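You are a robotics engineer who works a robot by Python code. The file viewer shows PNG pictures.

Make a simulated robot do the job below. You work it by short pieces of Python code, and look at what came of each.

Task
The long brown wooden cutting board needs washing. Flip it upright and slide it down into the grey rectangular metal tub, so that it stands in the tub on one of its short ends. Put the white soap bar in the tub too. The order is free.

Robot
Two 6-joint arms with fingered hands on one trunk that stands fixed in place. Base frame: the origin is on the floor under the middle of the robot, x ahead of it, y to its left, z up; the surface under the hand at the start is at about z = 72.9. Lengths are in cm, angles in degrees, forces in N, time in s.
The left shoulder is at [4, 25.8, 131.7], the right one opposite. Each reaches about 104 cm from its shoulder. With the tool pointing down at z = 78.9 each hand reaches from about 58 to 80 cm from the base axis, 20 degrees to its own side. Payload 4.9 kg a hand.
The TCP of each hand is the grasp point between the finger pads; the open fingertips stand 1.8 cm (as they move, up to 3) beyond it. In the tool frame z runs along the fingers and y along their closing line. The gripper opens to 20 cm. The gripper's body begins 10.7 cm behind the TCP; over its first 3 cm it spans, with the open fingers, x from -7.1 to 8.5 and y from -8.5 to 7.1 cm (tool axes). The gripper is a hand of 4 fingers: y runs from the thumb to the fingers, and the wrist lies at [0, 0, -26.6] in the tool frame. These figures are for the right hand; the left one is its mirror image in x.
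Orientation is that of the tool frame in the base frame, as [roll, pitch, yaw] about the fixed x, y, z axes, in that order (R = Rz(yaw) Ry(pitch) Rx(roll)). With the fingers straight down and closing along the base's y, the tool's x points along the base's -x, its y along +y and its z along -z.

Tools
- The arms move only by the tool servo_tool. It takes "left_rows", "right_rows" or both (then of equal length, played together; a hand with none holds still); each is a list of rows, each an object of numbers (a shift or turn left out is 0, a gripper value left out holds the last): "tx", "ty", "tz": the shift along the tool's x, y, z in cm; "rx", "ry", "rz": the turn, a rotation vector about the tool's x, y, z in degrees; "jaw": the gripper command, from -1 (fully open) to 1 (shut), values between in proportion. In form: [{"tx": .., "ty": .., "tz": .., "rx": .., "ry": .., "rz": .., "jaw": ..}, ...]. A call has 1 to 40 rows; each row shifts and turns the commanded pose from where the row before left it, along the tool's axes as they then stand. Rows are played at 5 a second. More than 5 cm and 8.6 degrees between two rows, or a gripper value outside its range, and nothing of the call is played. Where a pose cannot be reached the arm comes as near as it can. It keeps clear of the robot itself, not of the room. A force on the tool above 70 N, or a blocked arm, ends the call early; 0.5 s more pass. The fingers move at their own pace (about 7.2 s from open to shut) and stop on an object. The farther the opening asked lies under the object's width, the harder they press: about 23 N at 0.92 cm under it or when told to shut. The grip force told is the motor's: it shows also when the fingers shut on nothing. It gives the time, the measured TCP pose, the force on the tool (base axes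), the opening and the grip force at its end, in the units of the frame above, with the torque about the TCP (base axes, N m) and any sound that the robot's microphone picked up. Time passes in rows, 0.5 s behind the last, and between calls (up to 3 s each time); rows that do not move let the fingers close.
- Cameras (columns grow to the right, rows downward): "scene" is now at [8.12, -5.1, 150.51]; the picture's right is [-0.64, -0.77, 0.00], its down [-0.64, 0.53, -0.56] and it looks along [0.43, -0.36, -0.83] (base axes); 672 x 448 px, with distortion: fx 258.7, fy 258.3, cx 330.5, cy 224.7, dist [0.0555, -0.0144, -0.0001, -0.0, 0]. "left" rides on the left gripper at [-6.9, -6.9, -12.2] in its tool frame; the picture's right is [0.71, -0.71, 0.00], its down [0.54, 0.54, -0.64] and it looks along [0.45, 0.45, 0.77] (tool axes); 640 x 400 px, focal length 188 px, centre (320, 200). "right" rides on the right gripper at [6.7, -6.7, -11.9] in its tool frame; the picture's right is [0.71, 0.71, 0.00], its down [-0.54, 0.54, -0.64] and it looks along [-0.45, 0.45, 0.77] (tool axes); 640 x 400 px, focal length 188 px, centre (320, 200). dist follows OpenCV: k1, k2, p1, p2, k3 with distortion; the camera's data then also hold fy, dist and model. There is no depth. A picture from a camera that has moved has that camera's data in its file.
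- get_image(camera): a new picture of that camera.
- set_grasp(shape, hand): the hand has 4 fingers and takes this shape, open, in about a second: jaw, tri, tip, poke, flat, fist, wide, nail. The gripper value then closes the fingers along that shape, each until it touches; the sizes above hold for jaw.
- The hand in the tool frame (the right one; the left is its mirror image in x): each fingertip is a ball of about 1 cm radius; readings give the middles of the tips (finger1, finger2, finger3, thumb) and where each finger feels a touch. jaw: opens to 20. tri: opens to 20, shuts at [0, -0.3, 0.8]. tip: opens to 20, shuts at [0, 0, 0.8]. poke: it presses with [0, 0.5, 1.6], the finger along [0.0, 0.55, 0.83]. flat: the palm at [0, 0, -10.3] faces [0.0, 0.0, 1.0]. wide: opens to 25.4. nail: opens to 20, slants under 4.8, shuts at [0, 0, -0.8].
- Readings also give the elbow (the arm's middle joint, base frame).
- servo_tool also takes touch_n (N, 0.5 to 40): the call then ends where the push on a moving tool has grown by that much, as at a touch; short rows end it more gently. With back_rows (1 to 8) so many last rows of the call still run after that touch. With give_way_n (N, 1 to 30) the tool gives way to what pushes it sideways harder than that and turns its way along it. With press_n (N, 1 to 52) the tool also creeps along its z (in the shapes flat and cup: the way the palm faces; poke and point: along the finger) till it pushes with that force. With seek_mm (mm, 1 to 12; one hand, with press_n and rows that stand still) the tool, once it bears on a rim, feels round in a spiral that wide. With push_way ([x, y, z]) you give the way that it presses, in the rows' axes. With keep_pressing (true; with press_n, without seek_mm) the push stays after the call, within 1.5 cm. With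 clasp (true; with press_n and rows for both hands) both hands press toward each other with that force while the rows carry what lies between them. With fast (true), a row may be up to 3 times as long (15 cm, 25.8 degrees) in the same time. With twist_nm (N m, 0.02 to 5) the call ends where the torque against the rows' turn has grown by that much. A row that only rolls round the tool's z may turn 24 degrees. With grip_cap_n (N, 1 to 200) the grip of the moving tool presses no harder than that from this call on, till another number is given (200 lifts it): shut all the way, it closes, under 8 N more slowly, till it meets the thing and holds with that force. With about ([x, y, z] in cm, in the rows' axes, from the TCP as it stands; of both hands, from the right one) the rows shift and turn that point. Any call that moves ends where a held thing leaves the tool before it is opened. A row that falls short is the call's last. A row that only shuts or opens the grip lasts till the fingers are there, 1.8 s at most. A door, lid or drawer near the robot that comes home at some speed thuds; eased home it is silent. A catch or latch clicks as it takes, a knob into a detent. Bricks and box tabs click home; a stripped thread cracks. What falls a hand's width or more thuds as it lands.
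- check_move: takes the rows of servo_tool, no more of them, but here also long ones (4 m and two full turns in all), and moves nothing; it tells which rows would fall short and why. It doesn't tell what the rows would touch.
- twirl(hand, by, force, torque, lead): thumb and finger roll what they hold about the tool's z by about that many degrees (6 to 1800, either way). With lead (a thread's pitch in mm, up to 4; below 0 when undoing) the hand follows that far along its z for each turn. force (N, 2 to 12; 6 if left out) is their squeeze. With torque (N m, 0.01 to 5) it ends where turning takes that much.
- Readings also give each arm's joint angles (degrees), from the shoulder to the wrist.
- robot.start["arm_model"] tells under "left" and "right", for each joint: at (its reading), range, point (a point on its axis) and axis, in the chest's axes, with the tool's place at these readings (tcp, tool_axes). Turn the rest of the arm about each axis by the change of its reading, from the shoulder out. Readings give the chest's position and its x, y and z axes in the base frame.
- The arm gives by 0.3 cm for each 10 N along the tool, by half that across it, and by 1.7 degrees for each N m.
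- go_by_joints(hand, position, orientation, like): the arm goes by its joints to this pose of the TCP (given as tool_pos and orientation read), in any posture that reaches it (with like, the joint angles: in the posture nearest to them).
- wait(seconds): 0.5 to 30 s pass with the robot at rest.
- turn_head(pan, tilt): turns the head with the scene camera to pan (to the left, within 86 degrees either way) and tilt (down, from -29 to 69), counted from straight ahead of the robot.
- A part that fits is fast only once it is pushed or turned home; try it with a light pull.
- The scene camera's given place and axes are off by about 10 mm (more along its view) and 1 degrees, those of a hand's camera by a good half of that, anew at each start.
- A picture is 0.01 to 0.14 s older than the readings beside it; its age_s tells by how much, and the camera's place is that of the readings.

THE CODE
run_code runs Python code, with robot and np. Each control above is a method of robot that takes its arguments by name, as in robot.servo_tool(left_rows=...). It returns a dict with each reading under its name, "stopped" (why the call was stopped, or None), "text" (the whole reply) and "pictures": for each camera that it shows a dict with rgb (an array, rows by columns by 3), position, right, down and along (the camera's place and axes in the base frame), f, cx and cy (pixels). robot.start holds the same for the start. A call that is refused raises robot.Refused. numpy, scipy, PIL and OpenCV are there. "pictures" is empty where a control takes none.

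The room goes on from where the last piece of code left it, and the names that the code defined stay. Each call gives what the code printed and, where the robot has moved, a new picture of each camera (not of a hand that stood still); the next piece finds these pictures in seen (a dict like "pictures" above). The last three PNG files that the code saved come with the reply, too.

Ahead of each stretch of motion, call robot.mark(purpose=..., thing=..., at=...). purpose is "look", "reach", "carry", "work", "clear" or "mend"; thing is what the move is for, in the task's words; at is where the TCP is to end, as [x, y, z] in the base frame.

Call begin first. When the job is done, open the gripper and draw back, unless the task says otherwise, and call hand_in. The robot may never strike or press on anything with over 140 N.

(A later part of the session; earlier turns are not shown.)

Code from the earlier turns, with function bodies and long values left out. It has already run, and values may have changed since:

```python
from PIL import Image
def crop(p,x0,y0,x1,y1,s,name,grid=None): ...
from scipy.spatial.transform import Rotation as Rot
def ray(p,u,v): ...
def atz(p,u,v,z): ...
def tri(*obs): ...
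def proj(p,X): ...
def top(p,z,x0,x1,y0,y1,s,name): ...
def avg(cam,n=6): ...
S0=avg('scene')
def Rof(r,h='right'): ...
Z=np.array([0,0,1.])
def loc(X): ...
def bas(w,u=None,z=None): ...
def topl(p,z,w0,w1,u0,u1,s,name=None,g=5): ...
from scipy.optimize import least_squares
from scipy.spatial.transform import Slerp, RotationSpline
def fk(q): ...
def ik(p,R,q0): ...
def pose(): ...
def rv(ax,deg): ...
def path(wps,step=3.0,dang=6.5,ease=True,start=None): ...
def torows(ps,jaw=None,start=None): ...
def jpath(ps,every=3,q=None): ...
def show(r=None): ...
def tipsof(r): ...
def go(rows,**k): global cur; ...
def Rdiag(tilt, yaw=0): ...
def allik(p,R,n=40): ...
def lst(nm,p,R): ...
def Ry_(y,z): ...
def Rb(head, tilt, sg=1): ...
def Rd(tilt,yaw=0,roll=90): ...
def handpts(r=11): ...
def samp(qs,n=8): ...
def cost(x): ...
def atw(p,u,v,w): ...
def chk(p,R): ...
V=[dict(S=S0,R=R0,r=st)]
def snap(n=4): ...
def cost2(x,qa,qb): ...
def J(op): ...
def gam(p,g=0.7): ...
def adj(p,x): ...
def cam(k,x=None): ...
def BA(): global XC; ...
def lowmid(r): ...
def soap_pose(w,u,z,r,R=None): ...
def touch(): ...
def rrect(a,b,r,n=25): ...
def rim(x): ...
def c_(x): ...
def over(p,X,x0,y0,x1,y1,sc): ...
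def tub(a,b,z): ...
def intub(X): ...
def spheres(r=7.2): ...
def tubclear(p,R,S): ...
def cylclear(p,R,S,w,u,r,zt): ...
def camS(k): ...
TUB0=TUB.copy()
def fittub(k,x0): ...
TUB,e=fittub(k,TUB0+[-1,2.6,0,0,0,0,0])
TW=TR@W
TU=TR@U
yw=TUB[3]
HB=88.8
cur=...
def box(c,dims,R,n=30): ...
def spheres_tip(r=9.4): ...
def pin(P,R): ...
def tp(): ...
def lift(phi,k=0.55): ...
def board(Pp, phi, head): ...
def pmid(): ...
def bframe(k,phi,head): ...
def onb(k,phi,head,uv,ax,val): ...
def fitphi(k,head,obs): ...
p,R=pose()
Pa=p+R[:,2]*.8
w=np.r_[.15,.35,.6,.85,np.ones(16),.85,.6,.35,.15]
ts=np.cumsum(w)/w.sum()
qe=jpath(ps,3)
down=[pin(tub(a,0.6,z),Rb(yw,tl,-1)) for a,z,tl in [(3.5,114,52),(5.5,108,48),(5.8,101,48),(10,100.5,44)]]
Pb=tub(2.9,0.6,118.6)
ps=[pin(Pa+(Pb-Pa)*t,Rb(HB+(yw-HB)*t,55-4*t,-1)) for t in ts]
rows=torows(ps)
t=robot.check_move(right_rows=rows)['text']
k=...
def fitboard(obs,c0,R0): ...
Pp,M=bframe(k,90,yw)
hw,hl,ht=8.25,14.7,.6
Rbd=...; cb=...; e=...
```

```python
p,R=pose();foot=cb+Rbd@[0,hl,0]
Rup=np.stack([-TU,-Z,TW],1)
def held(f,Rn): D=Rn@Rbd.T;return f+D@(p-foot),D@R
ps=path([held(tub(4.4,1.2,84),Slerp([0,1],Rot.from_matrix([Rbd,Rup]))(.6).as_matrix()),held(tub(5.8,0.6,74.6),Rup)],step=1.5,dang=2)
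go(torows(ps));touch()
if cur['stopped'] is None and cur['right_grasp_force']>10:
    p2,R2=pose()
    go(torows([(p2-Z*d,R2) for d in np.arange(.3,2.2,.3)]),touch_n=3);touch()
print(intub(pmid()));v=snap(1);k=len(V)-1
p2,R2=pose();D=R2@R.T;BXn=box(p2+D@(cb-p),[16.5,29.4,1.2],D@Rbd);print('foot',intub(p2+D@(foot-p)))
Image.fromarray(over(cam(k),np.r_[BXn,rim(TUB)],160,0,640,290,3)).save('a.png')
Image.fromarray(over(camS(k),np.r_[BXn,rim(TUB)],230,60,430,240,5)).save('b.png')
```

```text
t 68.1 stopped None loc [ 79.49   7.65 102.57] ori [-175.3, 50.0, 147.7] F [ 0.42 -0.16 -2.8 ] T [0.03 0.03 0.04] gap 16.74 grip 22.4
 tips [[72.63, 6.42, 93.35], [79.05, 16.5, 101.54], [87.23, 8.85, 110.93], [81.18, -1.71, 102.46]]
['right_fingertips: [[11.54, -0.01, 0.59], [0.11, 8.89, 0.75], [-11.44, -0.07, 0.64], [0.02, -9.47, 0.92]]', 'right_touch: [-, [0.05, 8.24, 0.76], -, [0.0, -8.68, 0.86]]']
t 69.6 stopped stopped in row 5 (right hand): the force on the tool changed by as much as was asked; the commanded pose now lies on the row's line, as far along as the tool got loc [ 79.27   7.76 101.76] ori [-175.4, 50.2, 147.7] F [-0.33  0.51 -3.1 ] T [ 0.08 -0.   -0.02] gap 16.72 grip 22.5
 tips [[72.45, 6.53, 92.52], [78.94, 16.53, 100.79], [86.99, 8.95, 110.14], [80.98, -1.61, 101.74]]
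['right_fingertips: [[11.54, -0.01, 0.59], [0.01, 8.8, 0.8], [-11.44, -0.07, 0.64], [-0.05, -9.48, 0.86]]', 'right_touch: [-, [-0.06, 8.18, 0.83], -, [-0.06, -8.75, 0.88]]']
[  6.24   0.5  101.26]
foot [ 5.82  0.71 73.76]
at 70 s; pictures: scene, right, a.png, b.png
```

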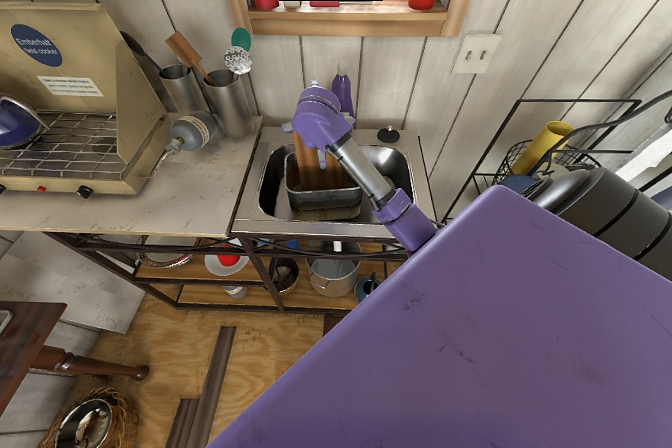

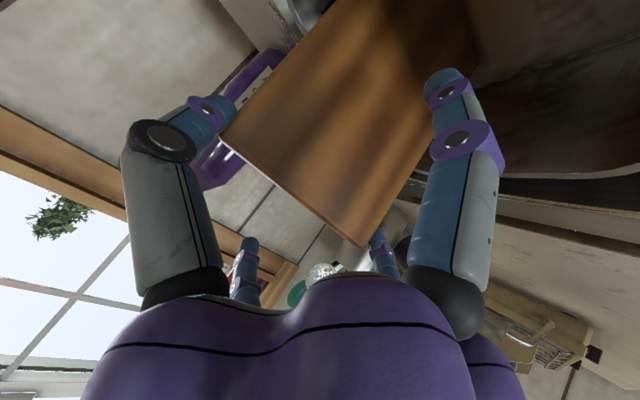

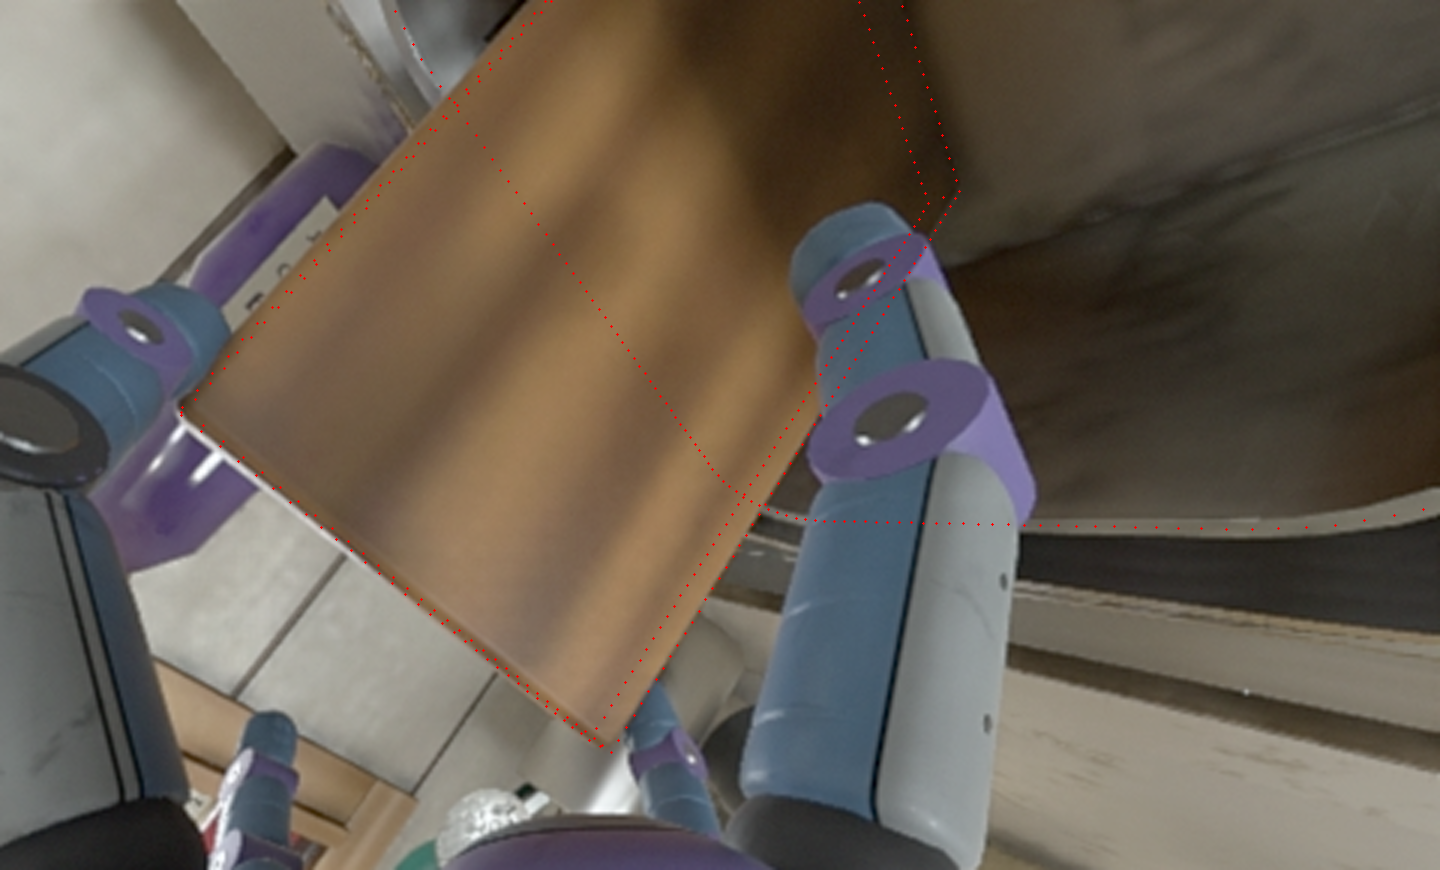

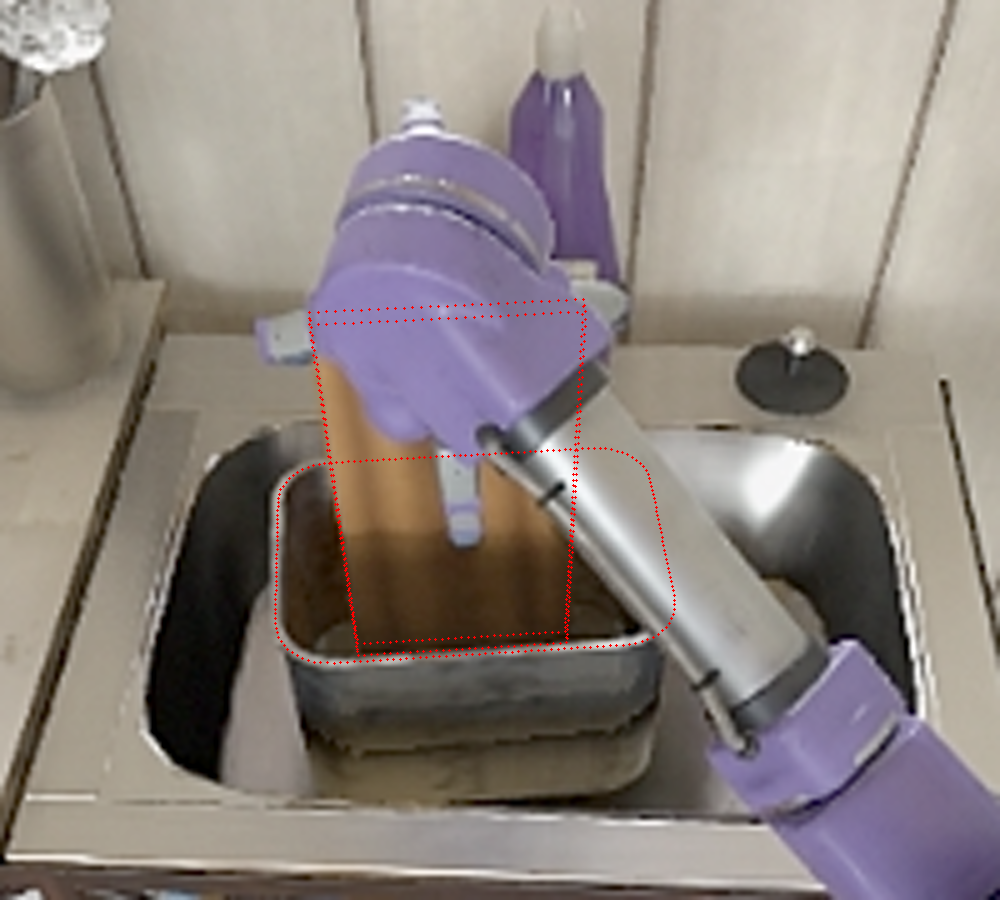

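```python
p3,R3=pose();piv=tub(6.4,0.7,73.75)
ps=[]
for a,dz in [(0.3,.15),(1.2,.25),(2.5,.3),(4,.3),(5.4,.3),(6.6,.3),(7.5,.3),(8.1,.3),(8.4,.3),(8.4,.3),(8.4,.3),(8.4,.3)]:
    D=rv(TU,a);ps.append((piv+D@(p3-piv)-Z*dz,D@R3))
go(torows(ps));touch();print(intub(pmid()),loc(cur.get('right_mean force',[0,0,0])));v=snap(2);k=len(V)-1
p2,R2=pose();D=R2@R.T;BXn=box(p2+D@(cb-p),[16.5,29.4,1.2],D@Rbd);print('foot',intub(p2+D@(foot-p)))
Image.fromarray(over(cam(k),np.r_[BXn,rim(TUB)],160,0,640,290,3)).save('a.png')
Image.fromarray(over(camS(k),np.r_[BXn,rim(TUB)],230,60,430,240,5)).save('b.png')
```

```text
t 72.1 stopped None loc [ 83.48   8.14 101.49] ori [-176.4, 41.9, 146.8] F [ 0.8  -0.89  3.8 ] T [ 0.16 -0.01 -0.01] gap 16.68 grip 22.7
 tips [[75.39, 6.84, 93.35], [83.14, 16.92, 100.56], [92.33, 9.4, 108.66], [85.01, -1.19, 101.37]]
['right_fingertips: [[11.54, -0.01, 0.59], [-0.12, 8.79, 0.81], [-11.44, -0.07, 0.64], [0.02, -9.43, 0.74]]', 'right_touch: [-, [-0.09, 8.31, 0.83], -, [-0.02, -8.89, 0.84]]']
[ 10.38   0.49 100.96] [1.18 0.04 3.88]
foot [ 5.99  0.77 73.75]
at 72 s; pictures: scene, right, a.png, b.png
```

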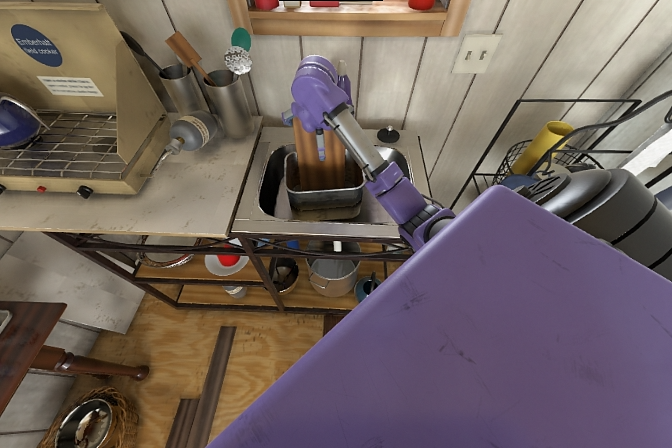

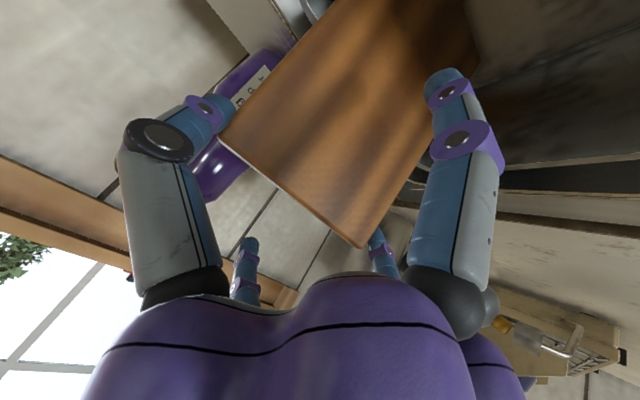

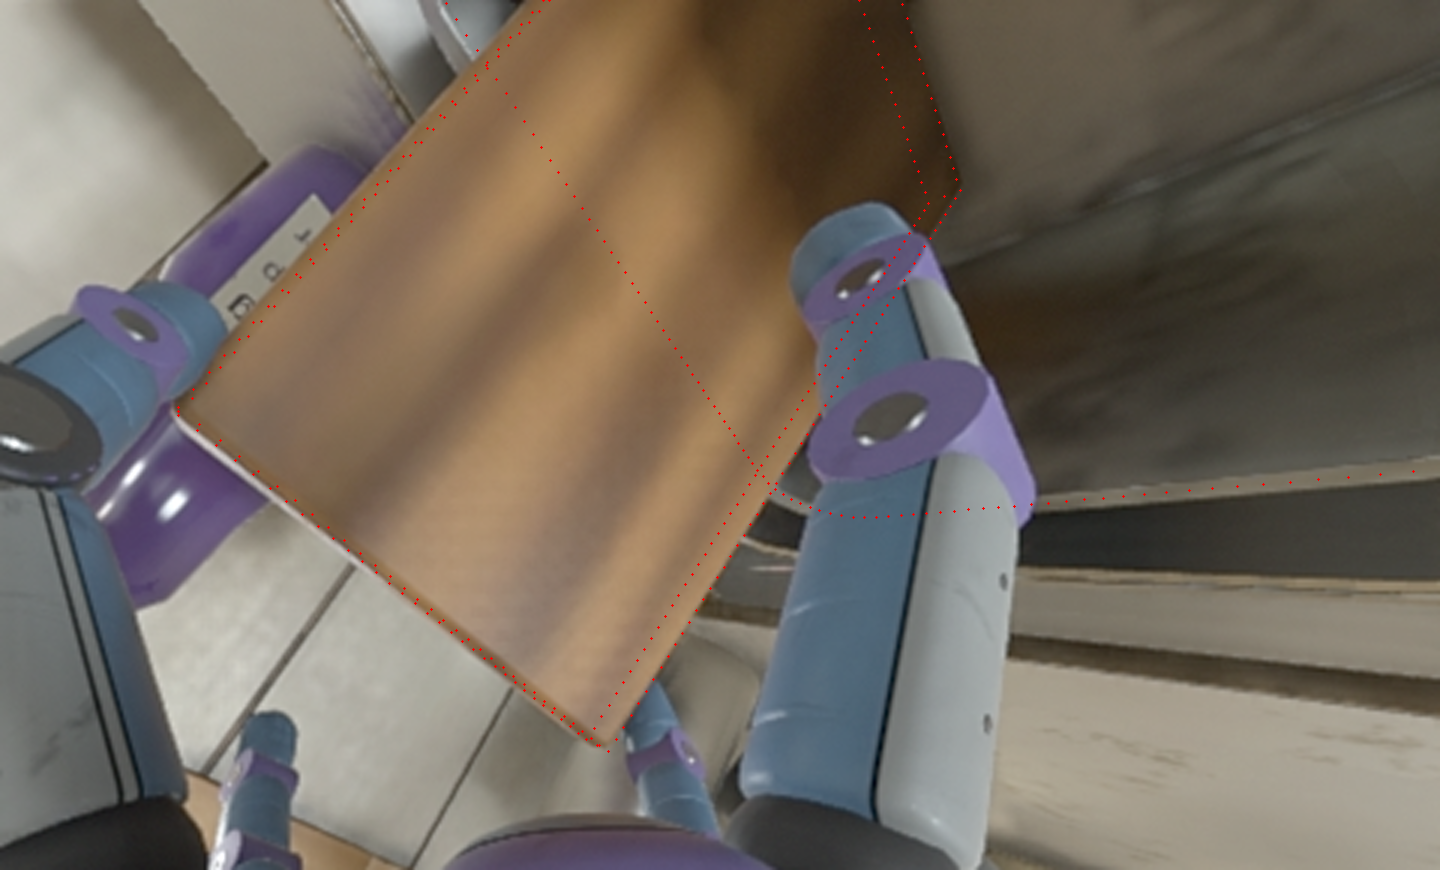

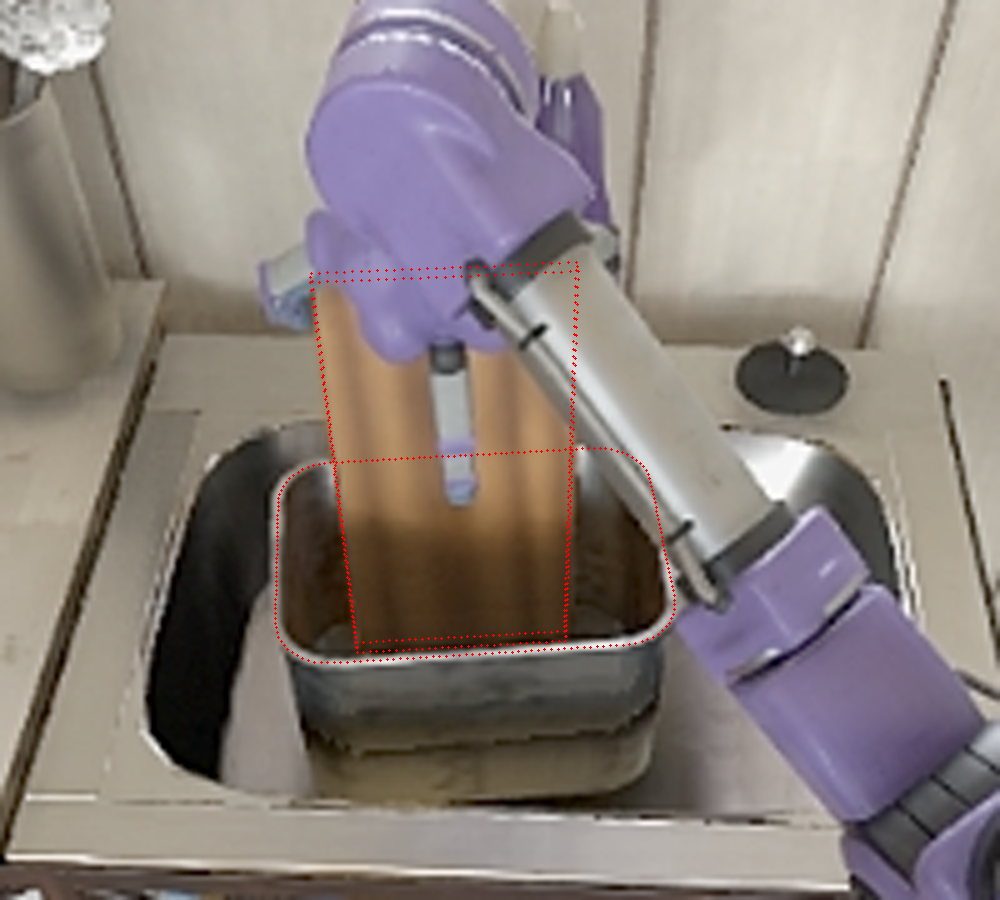

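```python
pe=bas(62,-2,112);Re=Rb(yw+15,52,-1)
robot.mark(purpose='clear',thing='long brown wooden cutting board',at=[float(x) for x in pe])
go([dict(jaw=-1)]*4);touch()
if not any(tp()) and cur['right_finger_gap']>19:
    p4,R4=pose()
    ps=path([(p4-R4[:,2]*7,R4),(pe,Re)],step=2.2,dang=4);jpath(ps,3)
    rows=torows(ps);t=robot.check_move(right_rows=rows)['text'];print(t)
    if t.startswith('every'): go(rows)
v=snap();k=len(V)-1
Image.fromarray(over(cam(k),np.r_[BXn,rim(TUB)],160,0,640,290,3)).save('a.png')
Image.fromarray(over(camS(k),np.r_[BXn,rim(TUB)],230,60,430,240,5)).save('b.png')
```

```text
t 74.8 stopped None loc [ 83.46   8.29 101.69] ori [-176.9, 42.1, 146.4] F [-0.08 -0.21  1.  ] T [ 0.01 -0.01  0.  ] gap 20.02 grip 0.1
 tips [[71.89, 6.65, 92.91], [82.8, 19.24, 100.63], [93.34, 9.85, 112.39], [85.21, -2.63, 101.48]]
['right_fingertips: [[14.56, 0.0, -1.32], [0.01, 10.99, 0.82], [-14.59, 0.04, -1.24], [0.04, -11.03, 0.84]]']
0 [ 83.01   8.28 102.32] [  21.   25.    0.  106.   37. -114.  -20.] 0.0 elbow [ 42. -18. 101.]
3 [ 79.26   8.02 106.57] [  21.   25.    0.  114.   44. -126.  -13.] 0.0 elbow [ 42. -18. 101.]
6 [ 74.59   6.83 109.02] [  16.   31.    0.  125.   52. -129.   -7.] 0.0 elbow [ 42. -23. 102.]
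9 [ 69.53   3.97 110.91] [   4.   57.    0.  138.   64. -118.    7.] 0.0 elbow [ 45. -37. 112.]
10 [ 67.76   2.7  111.36] [ -5.  90.   0. 141.  66. -95.  22.] 0.41 elbow [ 48. -42. 131.]
11 [ 65.92   1.29 111.7 ] [ -6.  90.   0. 144.  66. -98.  25.] 1.99 elbow [ 48. -42. 131.]
12 [ 64.04  -0.25 111.92] [ -5.  90.   0. 144.  68. -99.  24.] 4.23 elbow [ 48. -42. 132.]
13 [ 62.69  -1.4  111.99] [ -4.  90.   0. 144.  70. -99.  23.] 5.99 elbow [ 48. -42. 132.]
14 [ 62.  -2. 112.] [  -4.   90.    0.  144.   70. -100.   23.] 6.89 elbow [ 48. -42. 132.]
right hand would fall short: row 11, 12, 13, 14, 15 (row 11: the arm can't take that pose from this posture; short by 0.4 cm and 0.0 degrees; no clear posture reaches the last pose from here)
right fingertips at the last pose, as now bent (base frame): [[35.3, -39.6, 101.2], [49.3, -33.1, 111.2], [52.4, -45.9, 124.0], [41.5, -53.6, 111.4]]
at 75 s; pictures: scene, right, a.png, b.png
```

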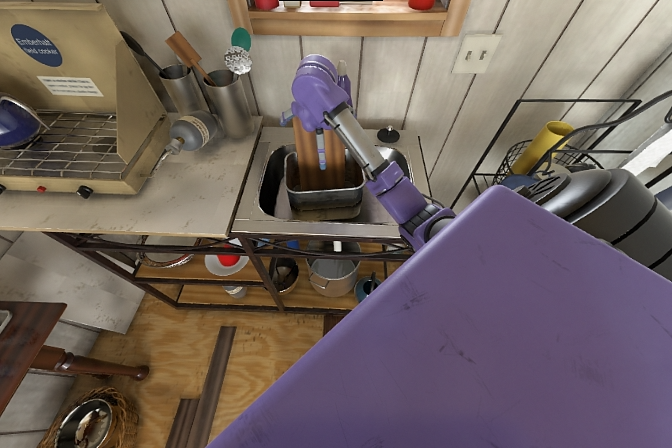

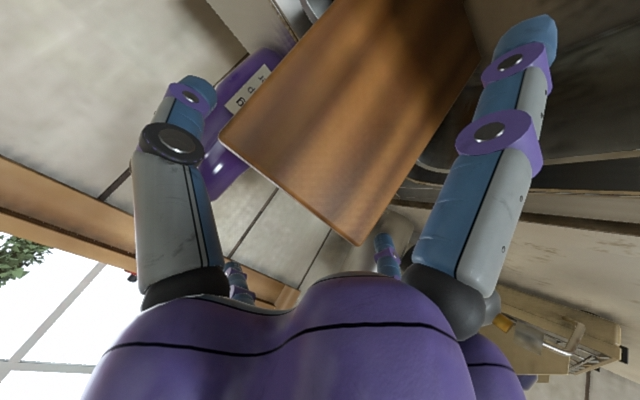

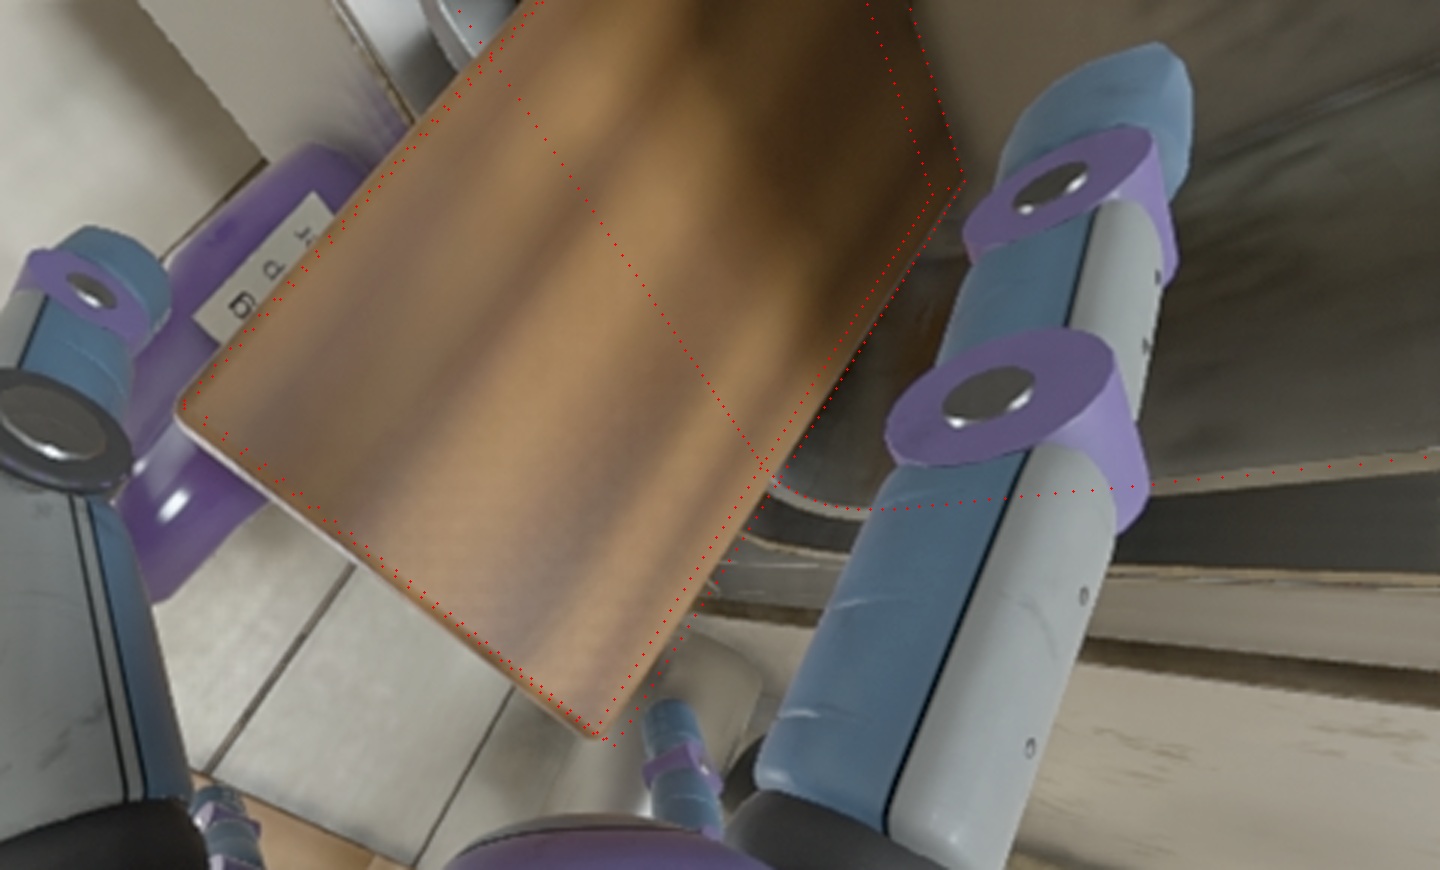

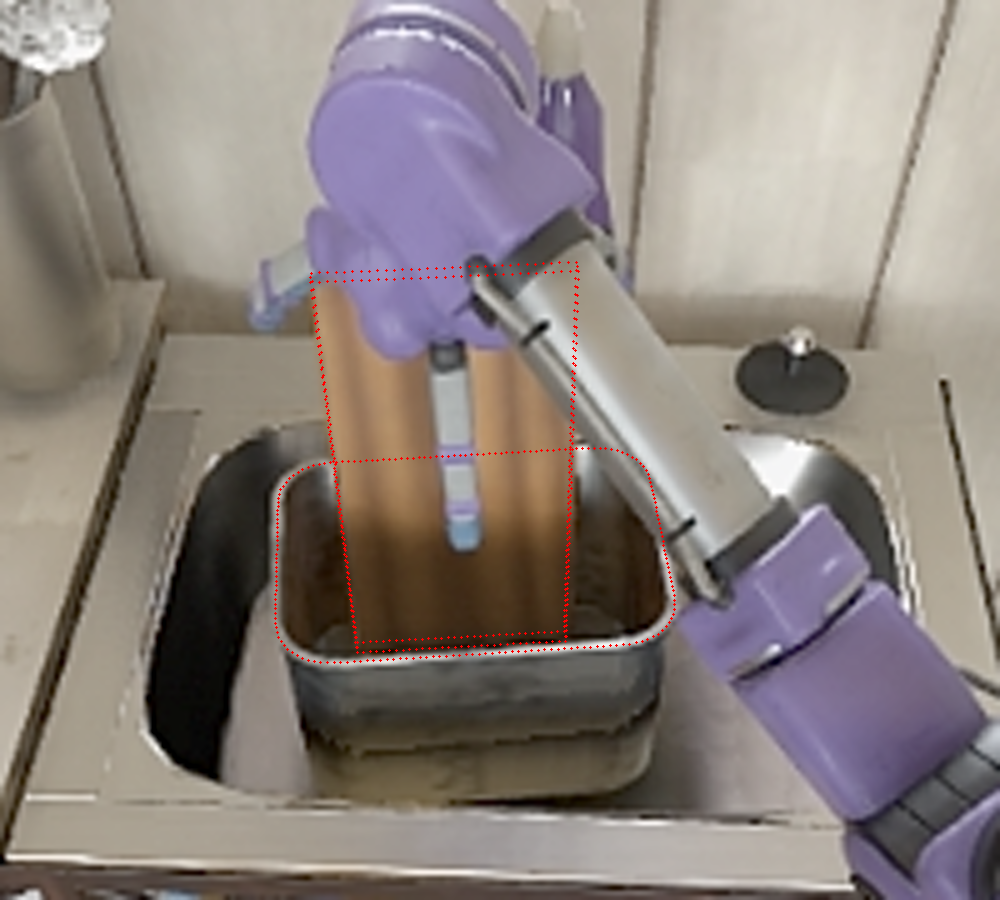

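```python
pe=bas(71,8,119);Re=Rb(yw,56,-1)
robot.mark(purpose='clear',thing='long brown wooden cutting board',at=[float(x) for x in pe])
p4,R4=pose()
ps=path([(p4-R4[:,2]*6,R4),(pe,Re)],step=2.2,dang=4);jpath(ps,3)
rows=torows(ps);t=robot.check_move(right_rows=rows)['text'];print(t)
if t.startswith('every'): go(rows);touch()
v=snap();k=len(V)-1
print(fittub(k,TUB)[0]-TUB0)
Image.fromarray(over(camS(k),np.r_[BXn,rim(TUB)],230,60,430,240,5)).save('a.png')
d=np.abs(v['S']['rgb'].astype(int)-S0['rgb'].astype(int)).clip(0,85).astype(np.uint8)*3
crop(d,0,0,672,300,2,'b.png')
```

```text
0 [ 82.94   8.24 102.22] [  21.   25.    0.  106.   37. -113.  -20.] 0.0 elbow [ 42. -18. 101.]
3 [ 79.16   8.02 106.49] [  21.   25.    0.  114.   43. -125.  -13.] 0.0 elbow [ 42. -18. 101.]
6 [ 75.42   8.01 111.59] [  20.   22.    0.  124.   42. -131.  -11.] 0.0 elbow [ 41. -17. 100.]
9 [ 72.06   8.   117.01] [  21.   16.    0.  131.   36. -136.  -13.] 0.0 elbow [ 39. -13. 100.]
11 [ 71.   8. 119.] [  22.   13.    0.  134.   33. -137.  -15.] 0.0 elbow [ 38. -11.  99.]
every row is in reach
right fingertips at the last pose, as now bent (base frame): [[50.7, -36.3, 107.3], [65.3, -33.1, 118.0], [64.2, -45.7, 131.4], [52.4, -50.9, 118.3]]
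t 77.5 stopped None loc [ 71.2   8.2 118.5] ori [-179.0, 55.5, 145.1] F [-0.73 -0.39  0.1 ] T [ 0.03 -0.   -0.01] gap 20.02 grip 0.1
 tips [[61.94, 7.07, 107.25], [70.67, 19.19, 117.92], [78.38, 9.16, 131.23], [73.07, -2.7, 118.1]]
['right_fingertips: [[14.56, 0.0, -1.32], [0.01, 10.99, 0.82], [-14.59, 0.04, -1.24], [0.04, -11.03, 0.84]]']
[-1.05  2.65  0.   -0.82  0.    0.    0.  ]
at 78 s; pictures: scene, right, a.png, b.png
```

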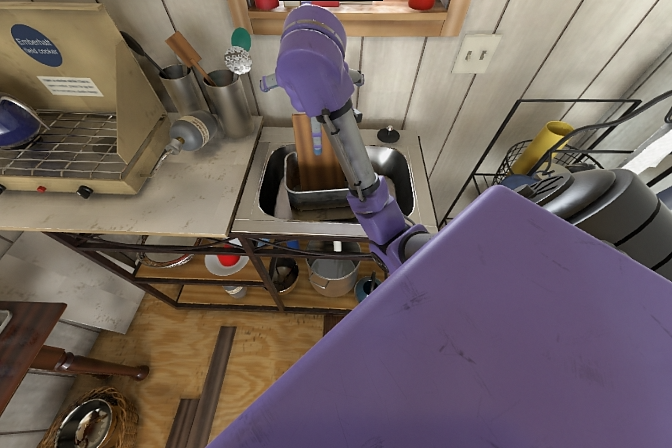

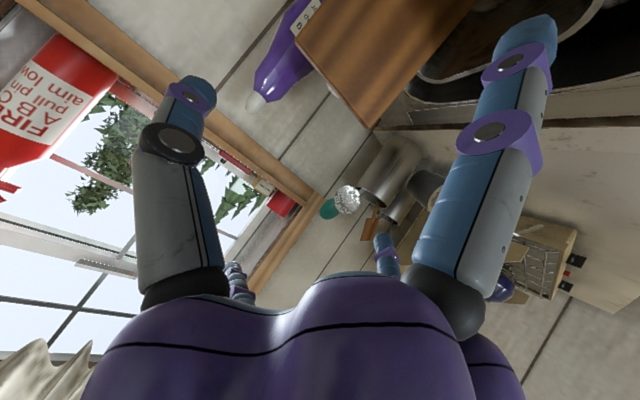

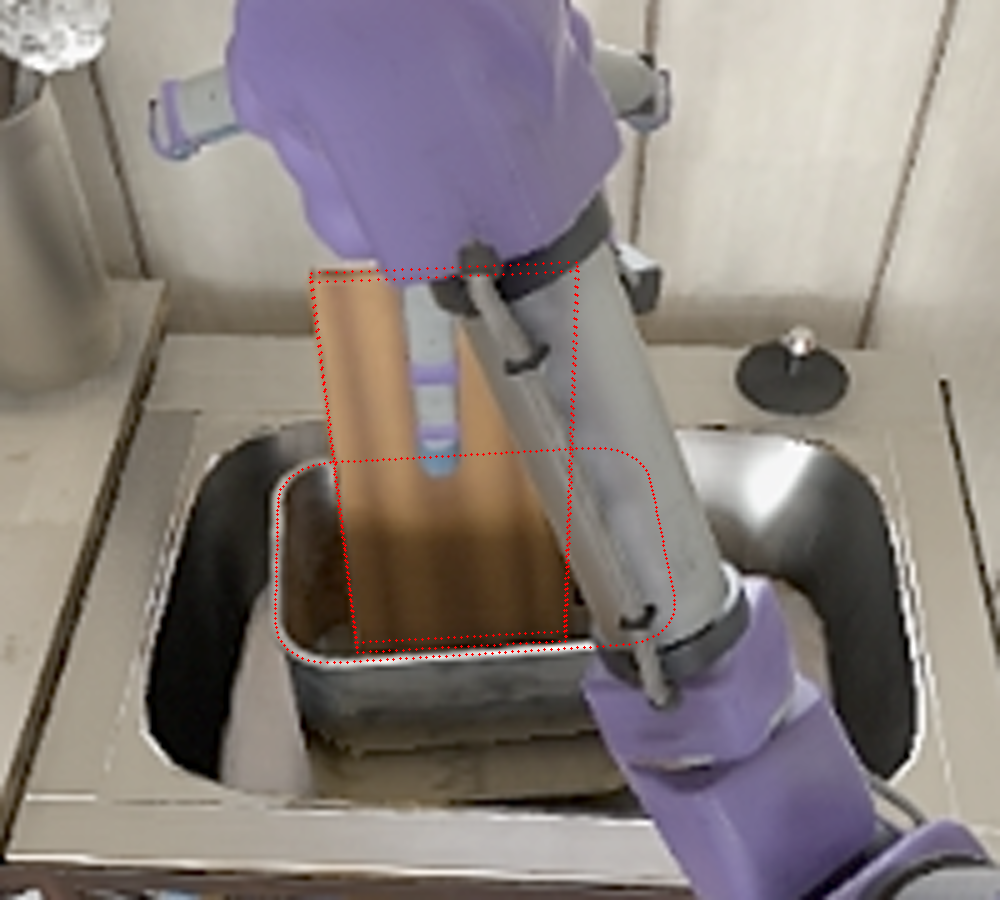

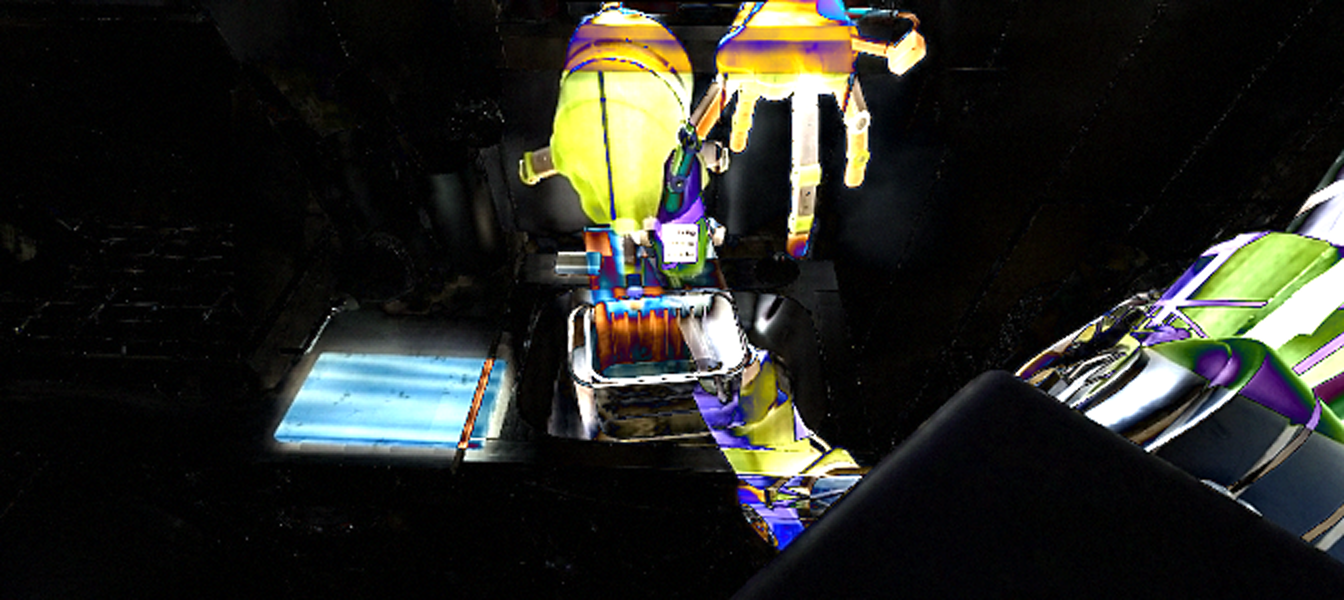

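Request:
hand_in()

```text
Handed in.
```

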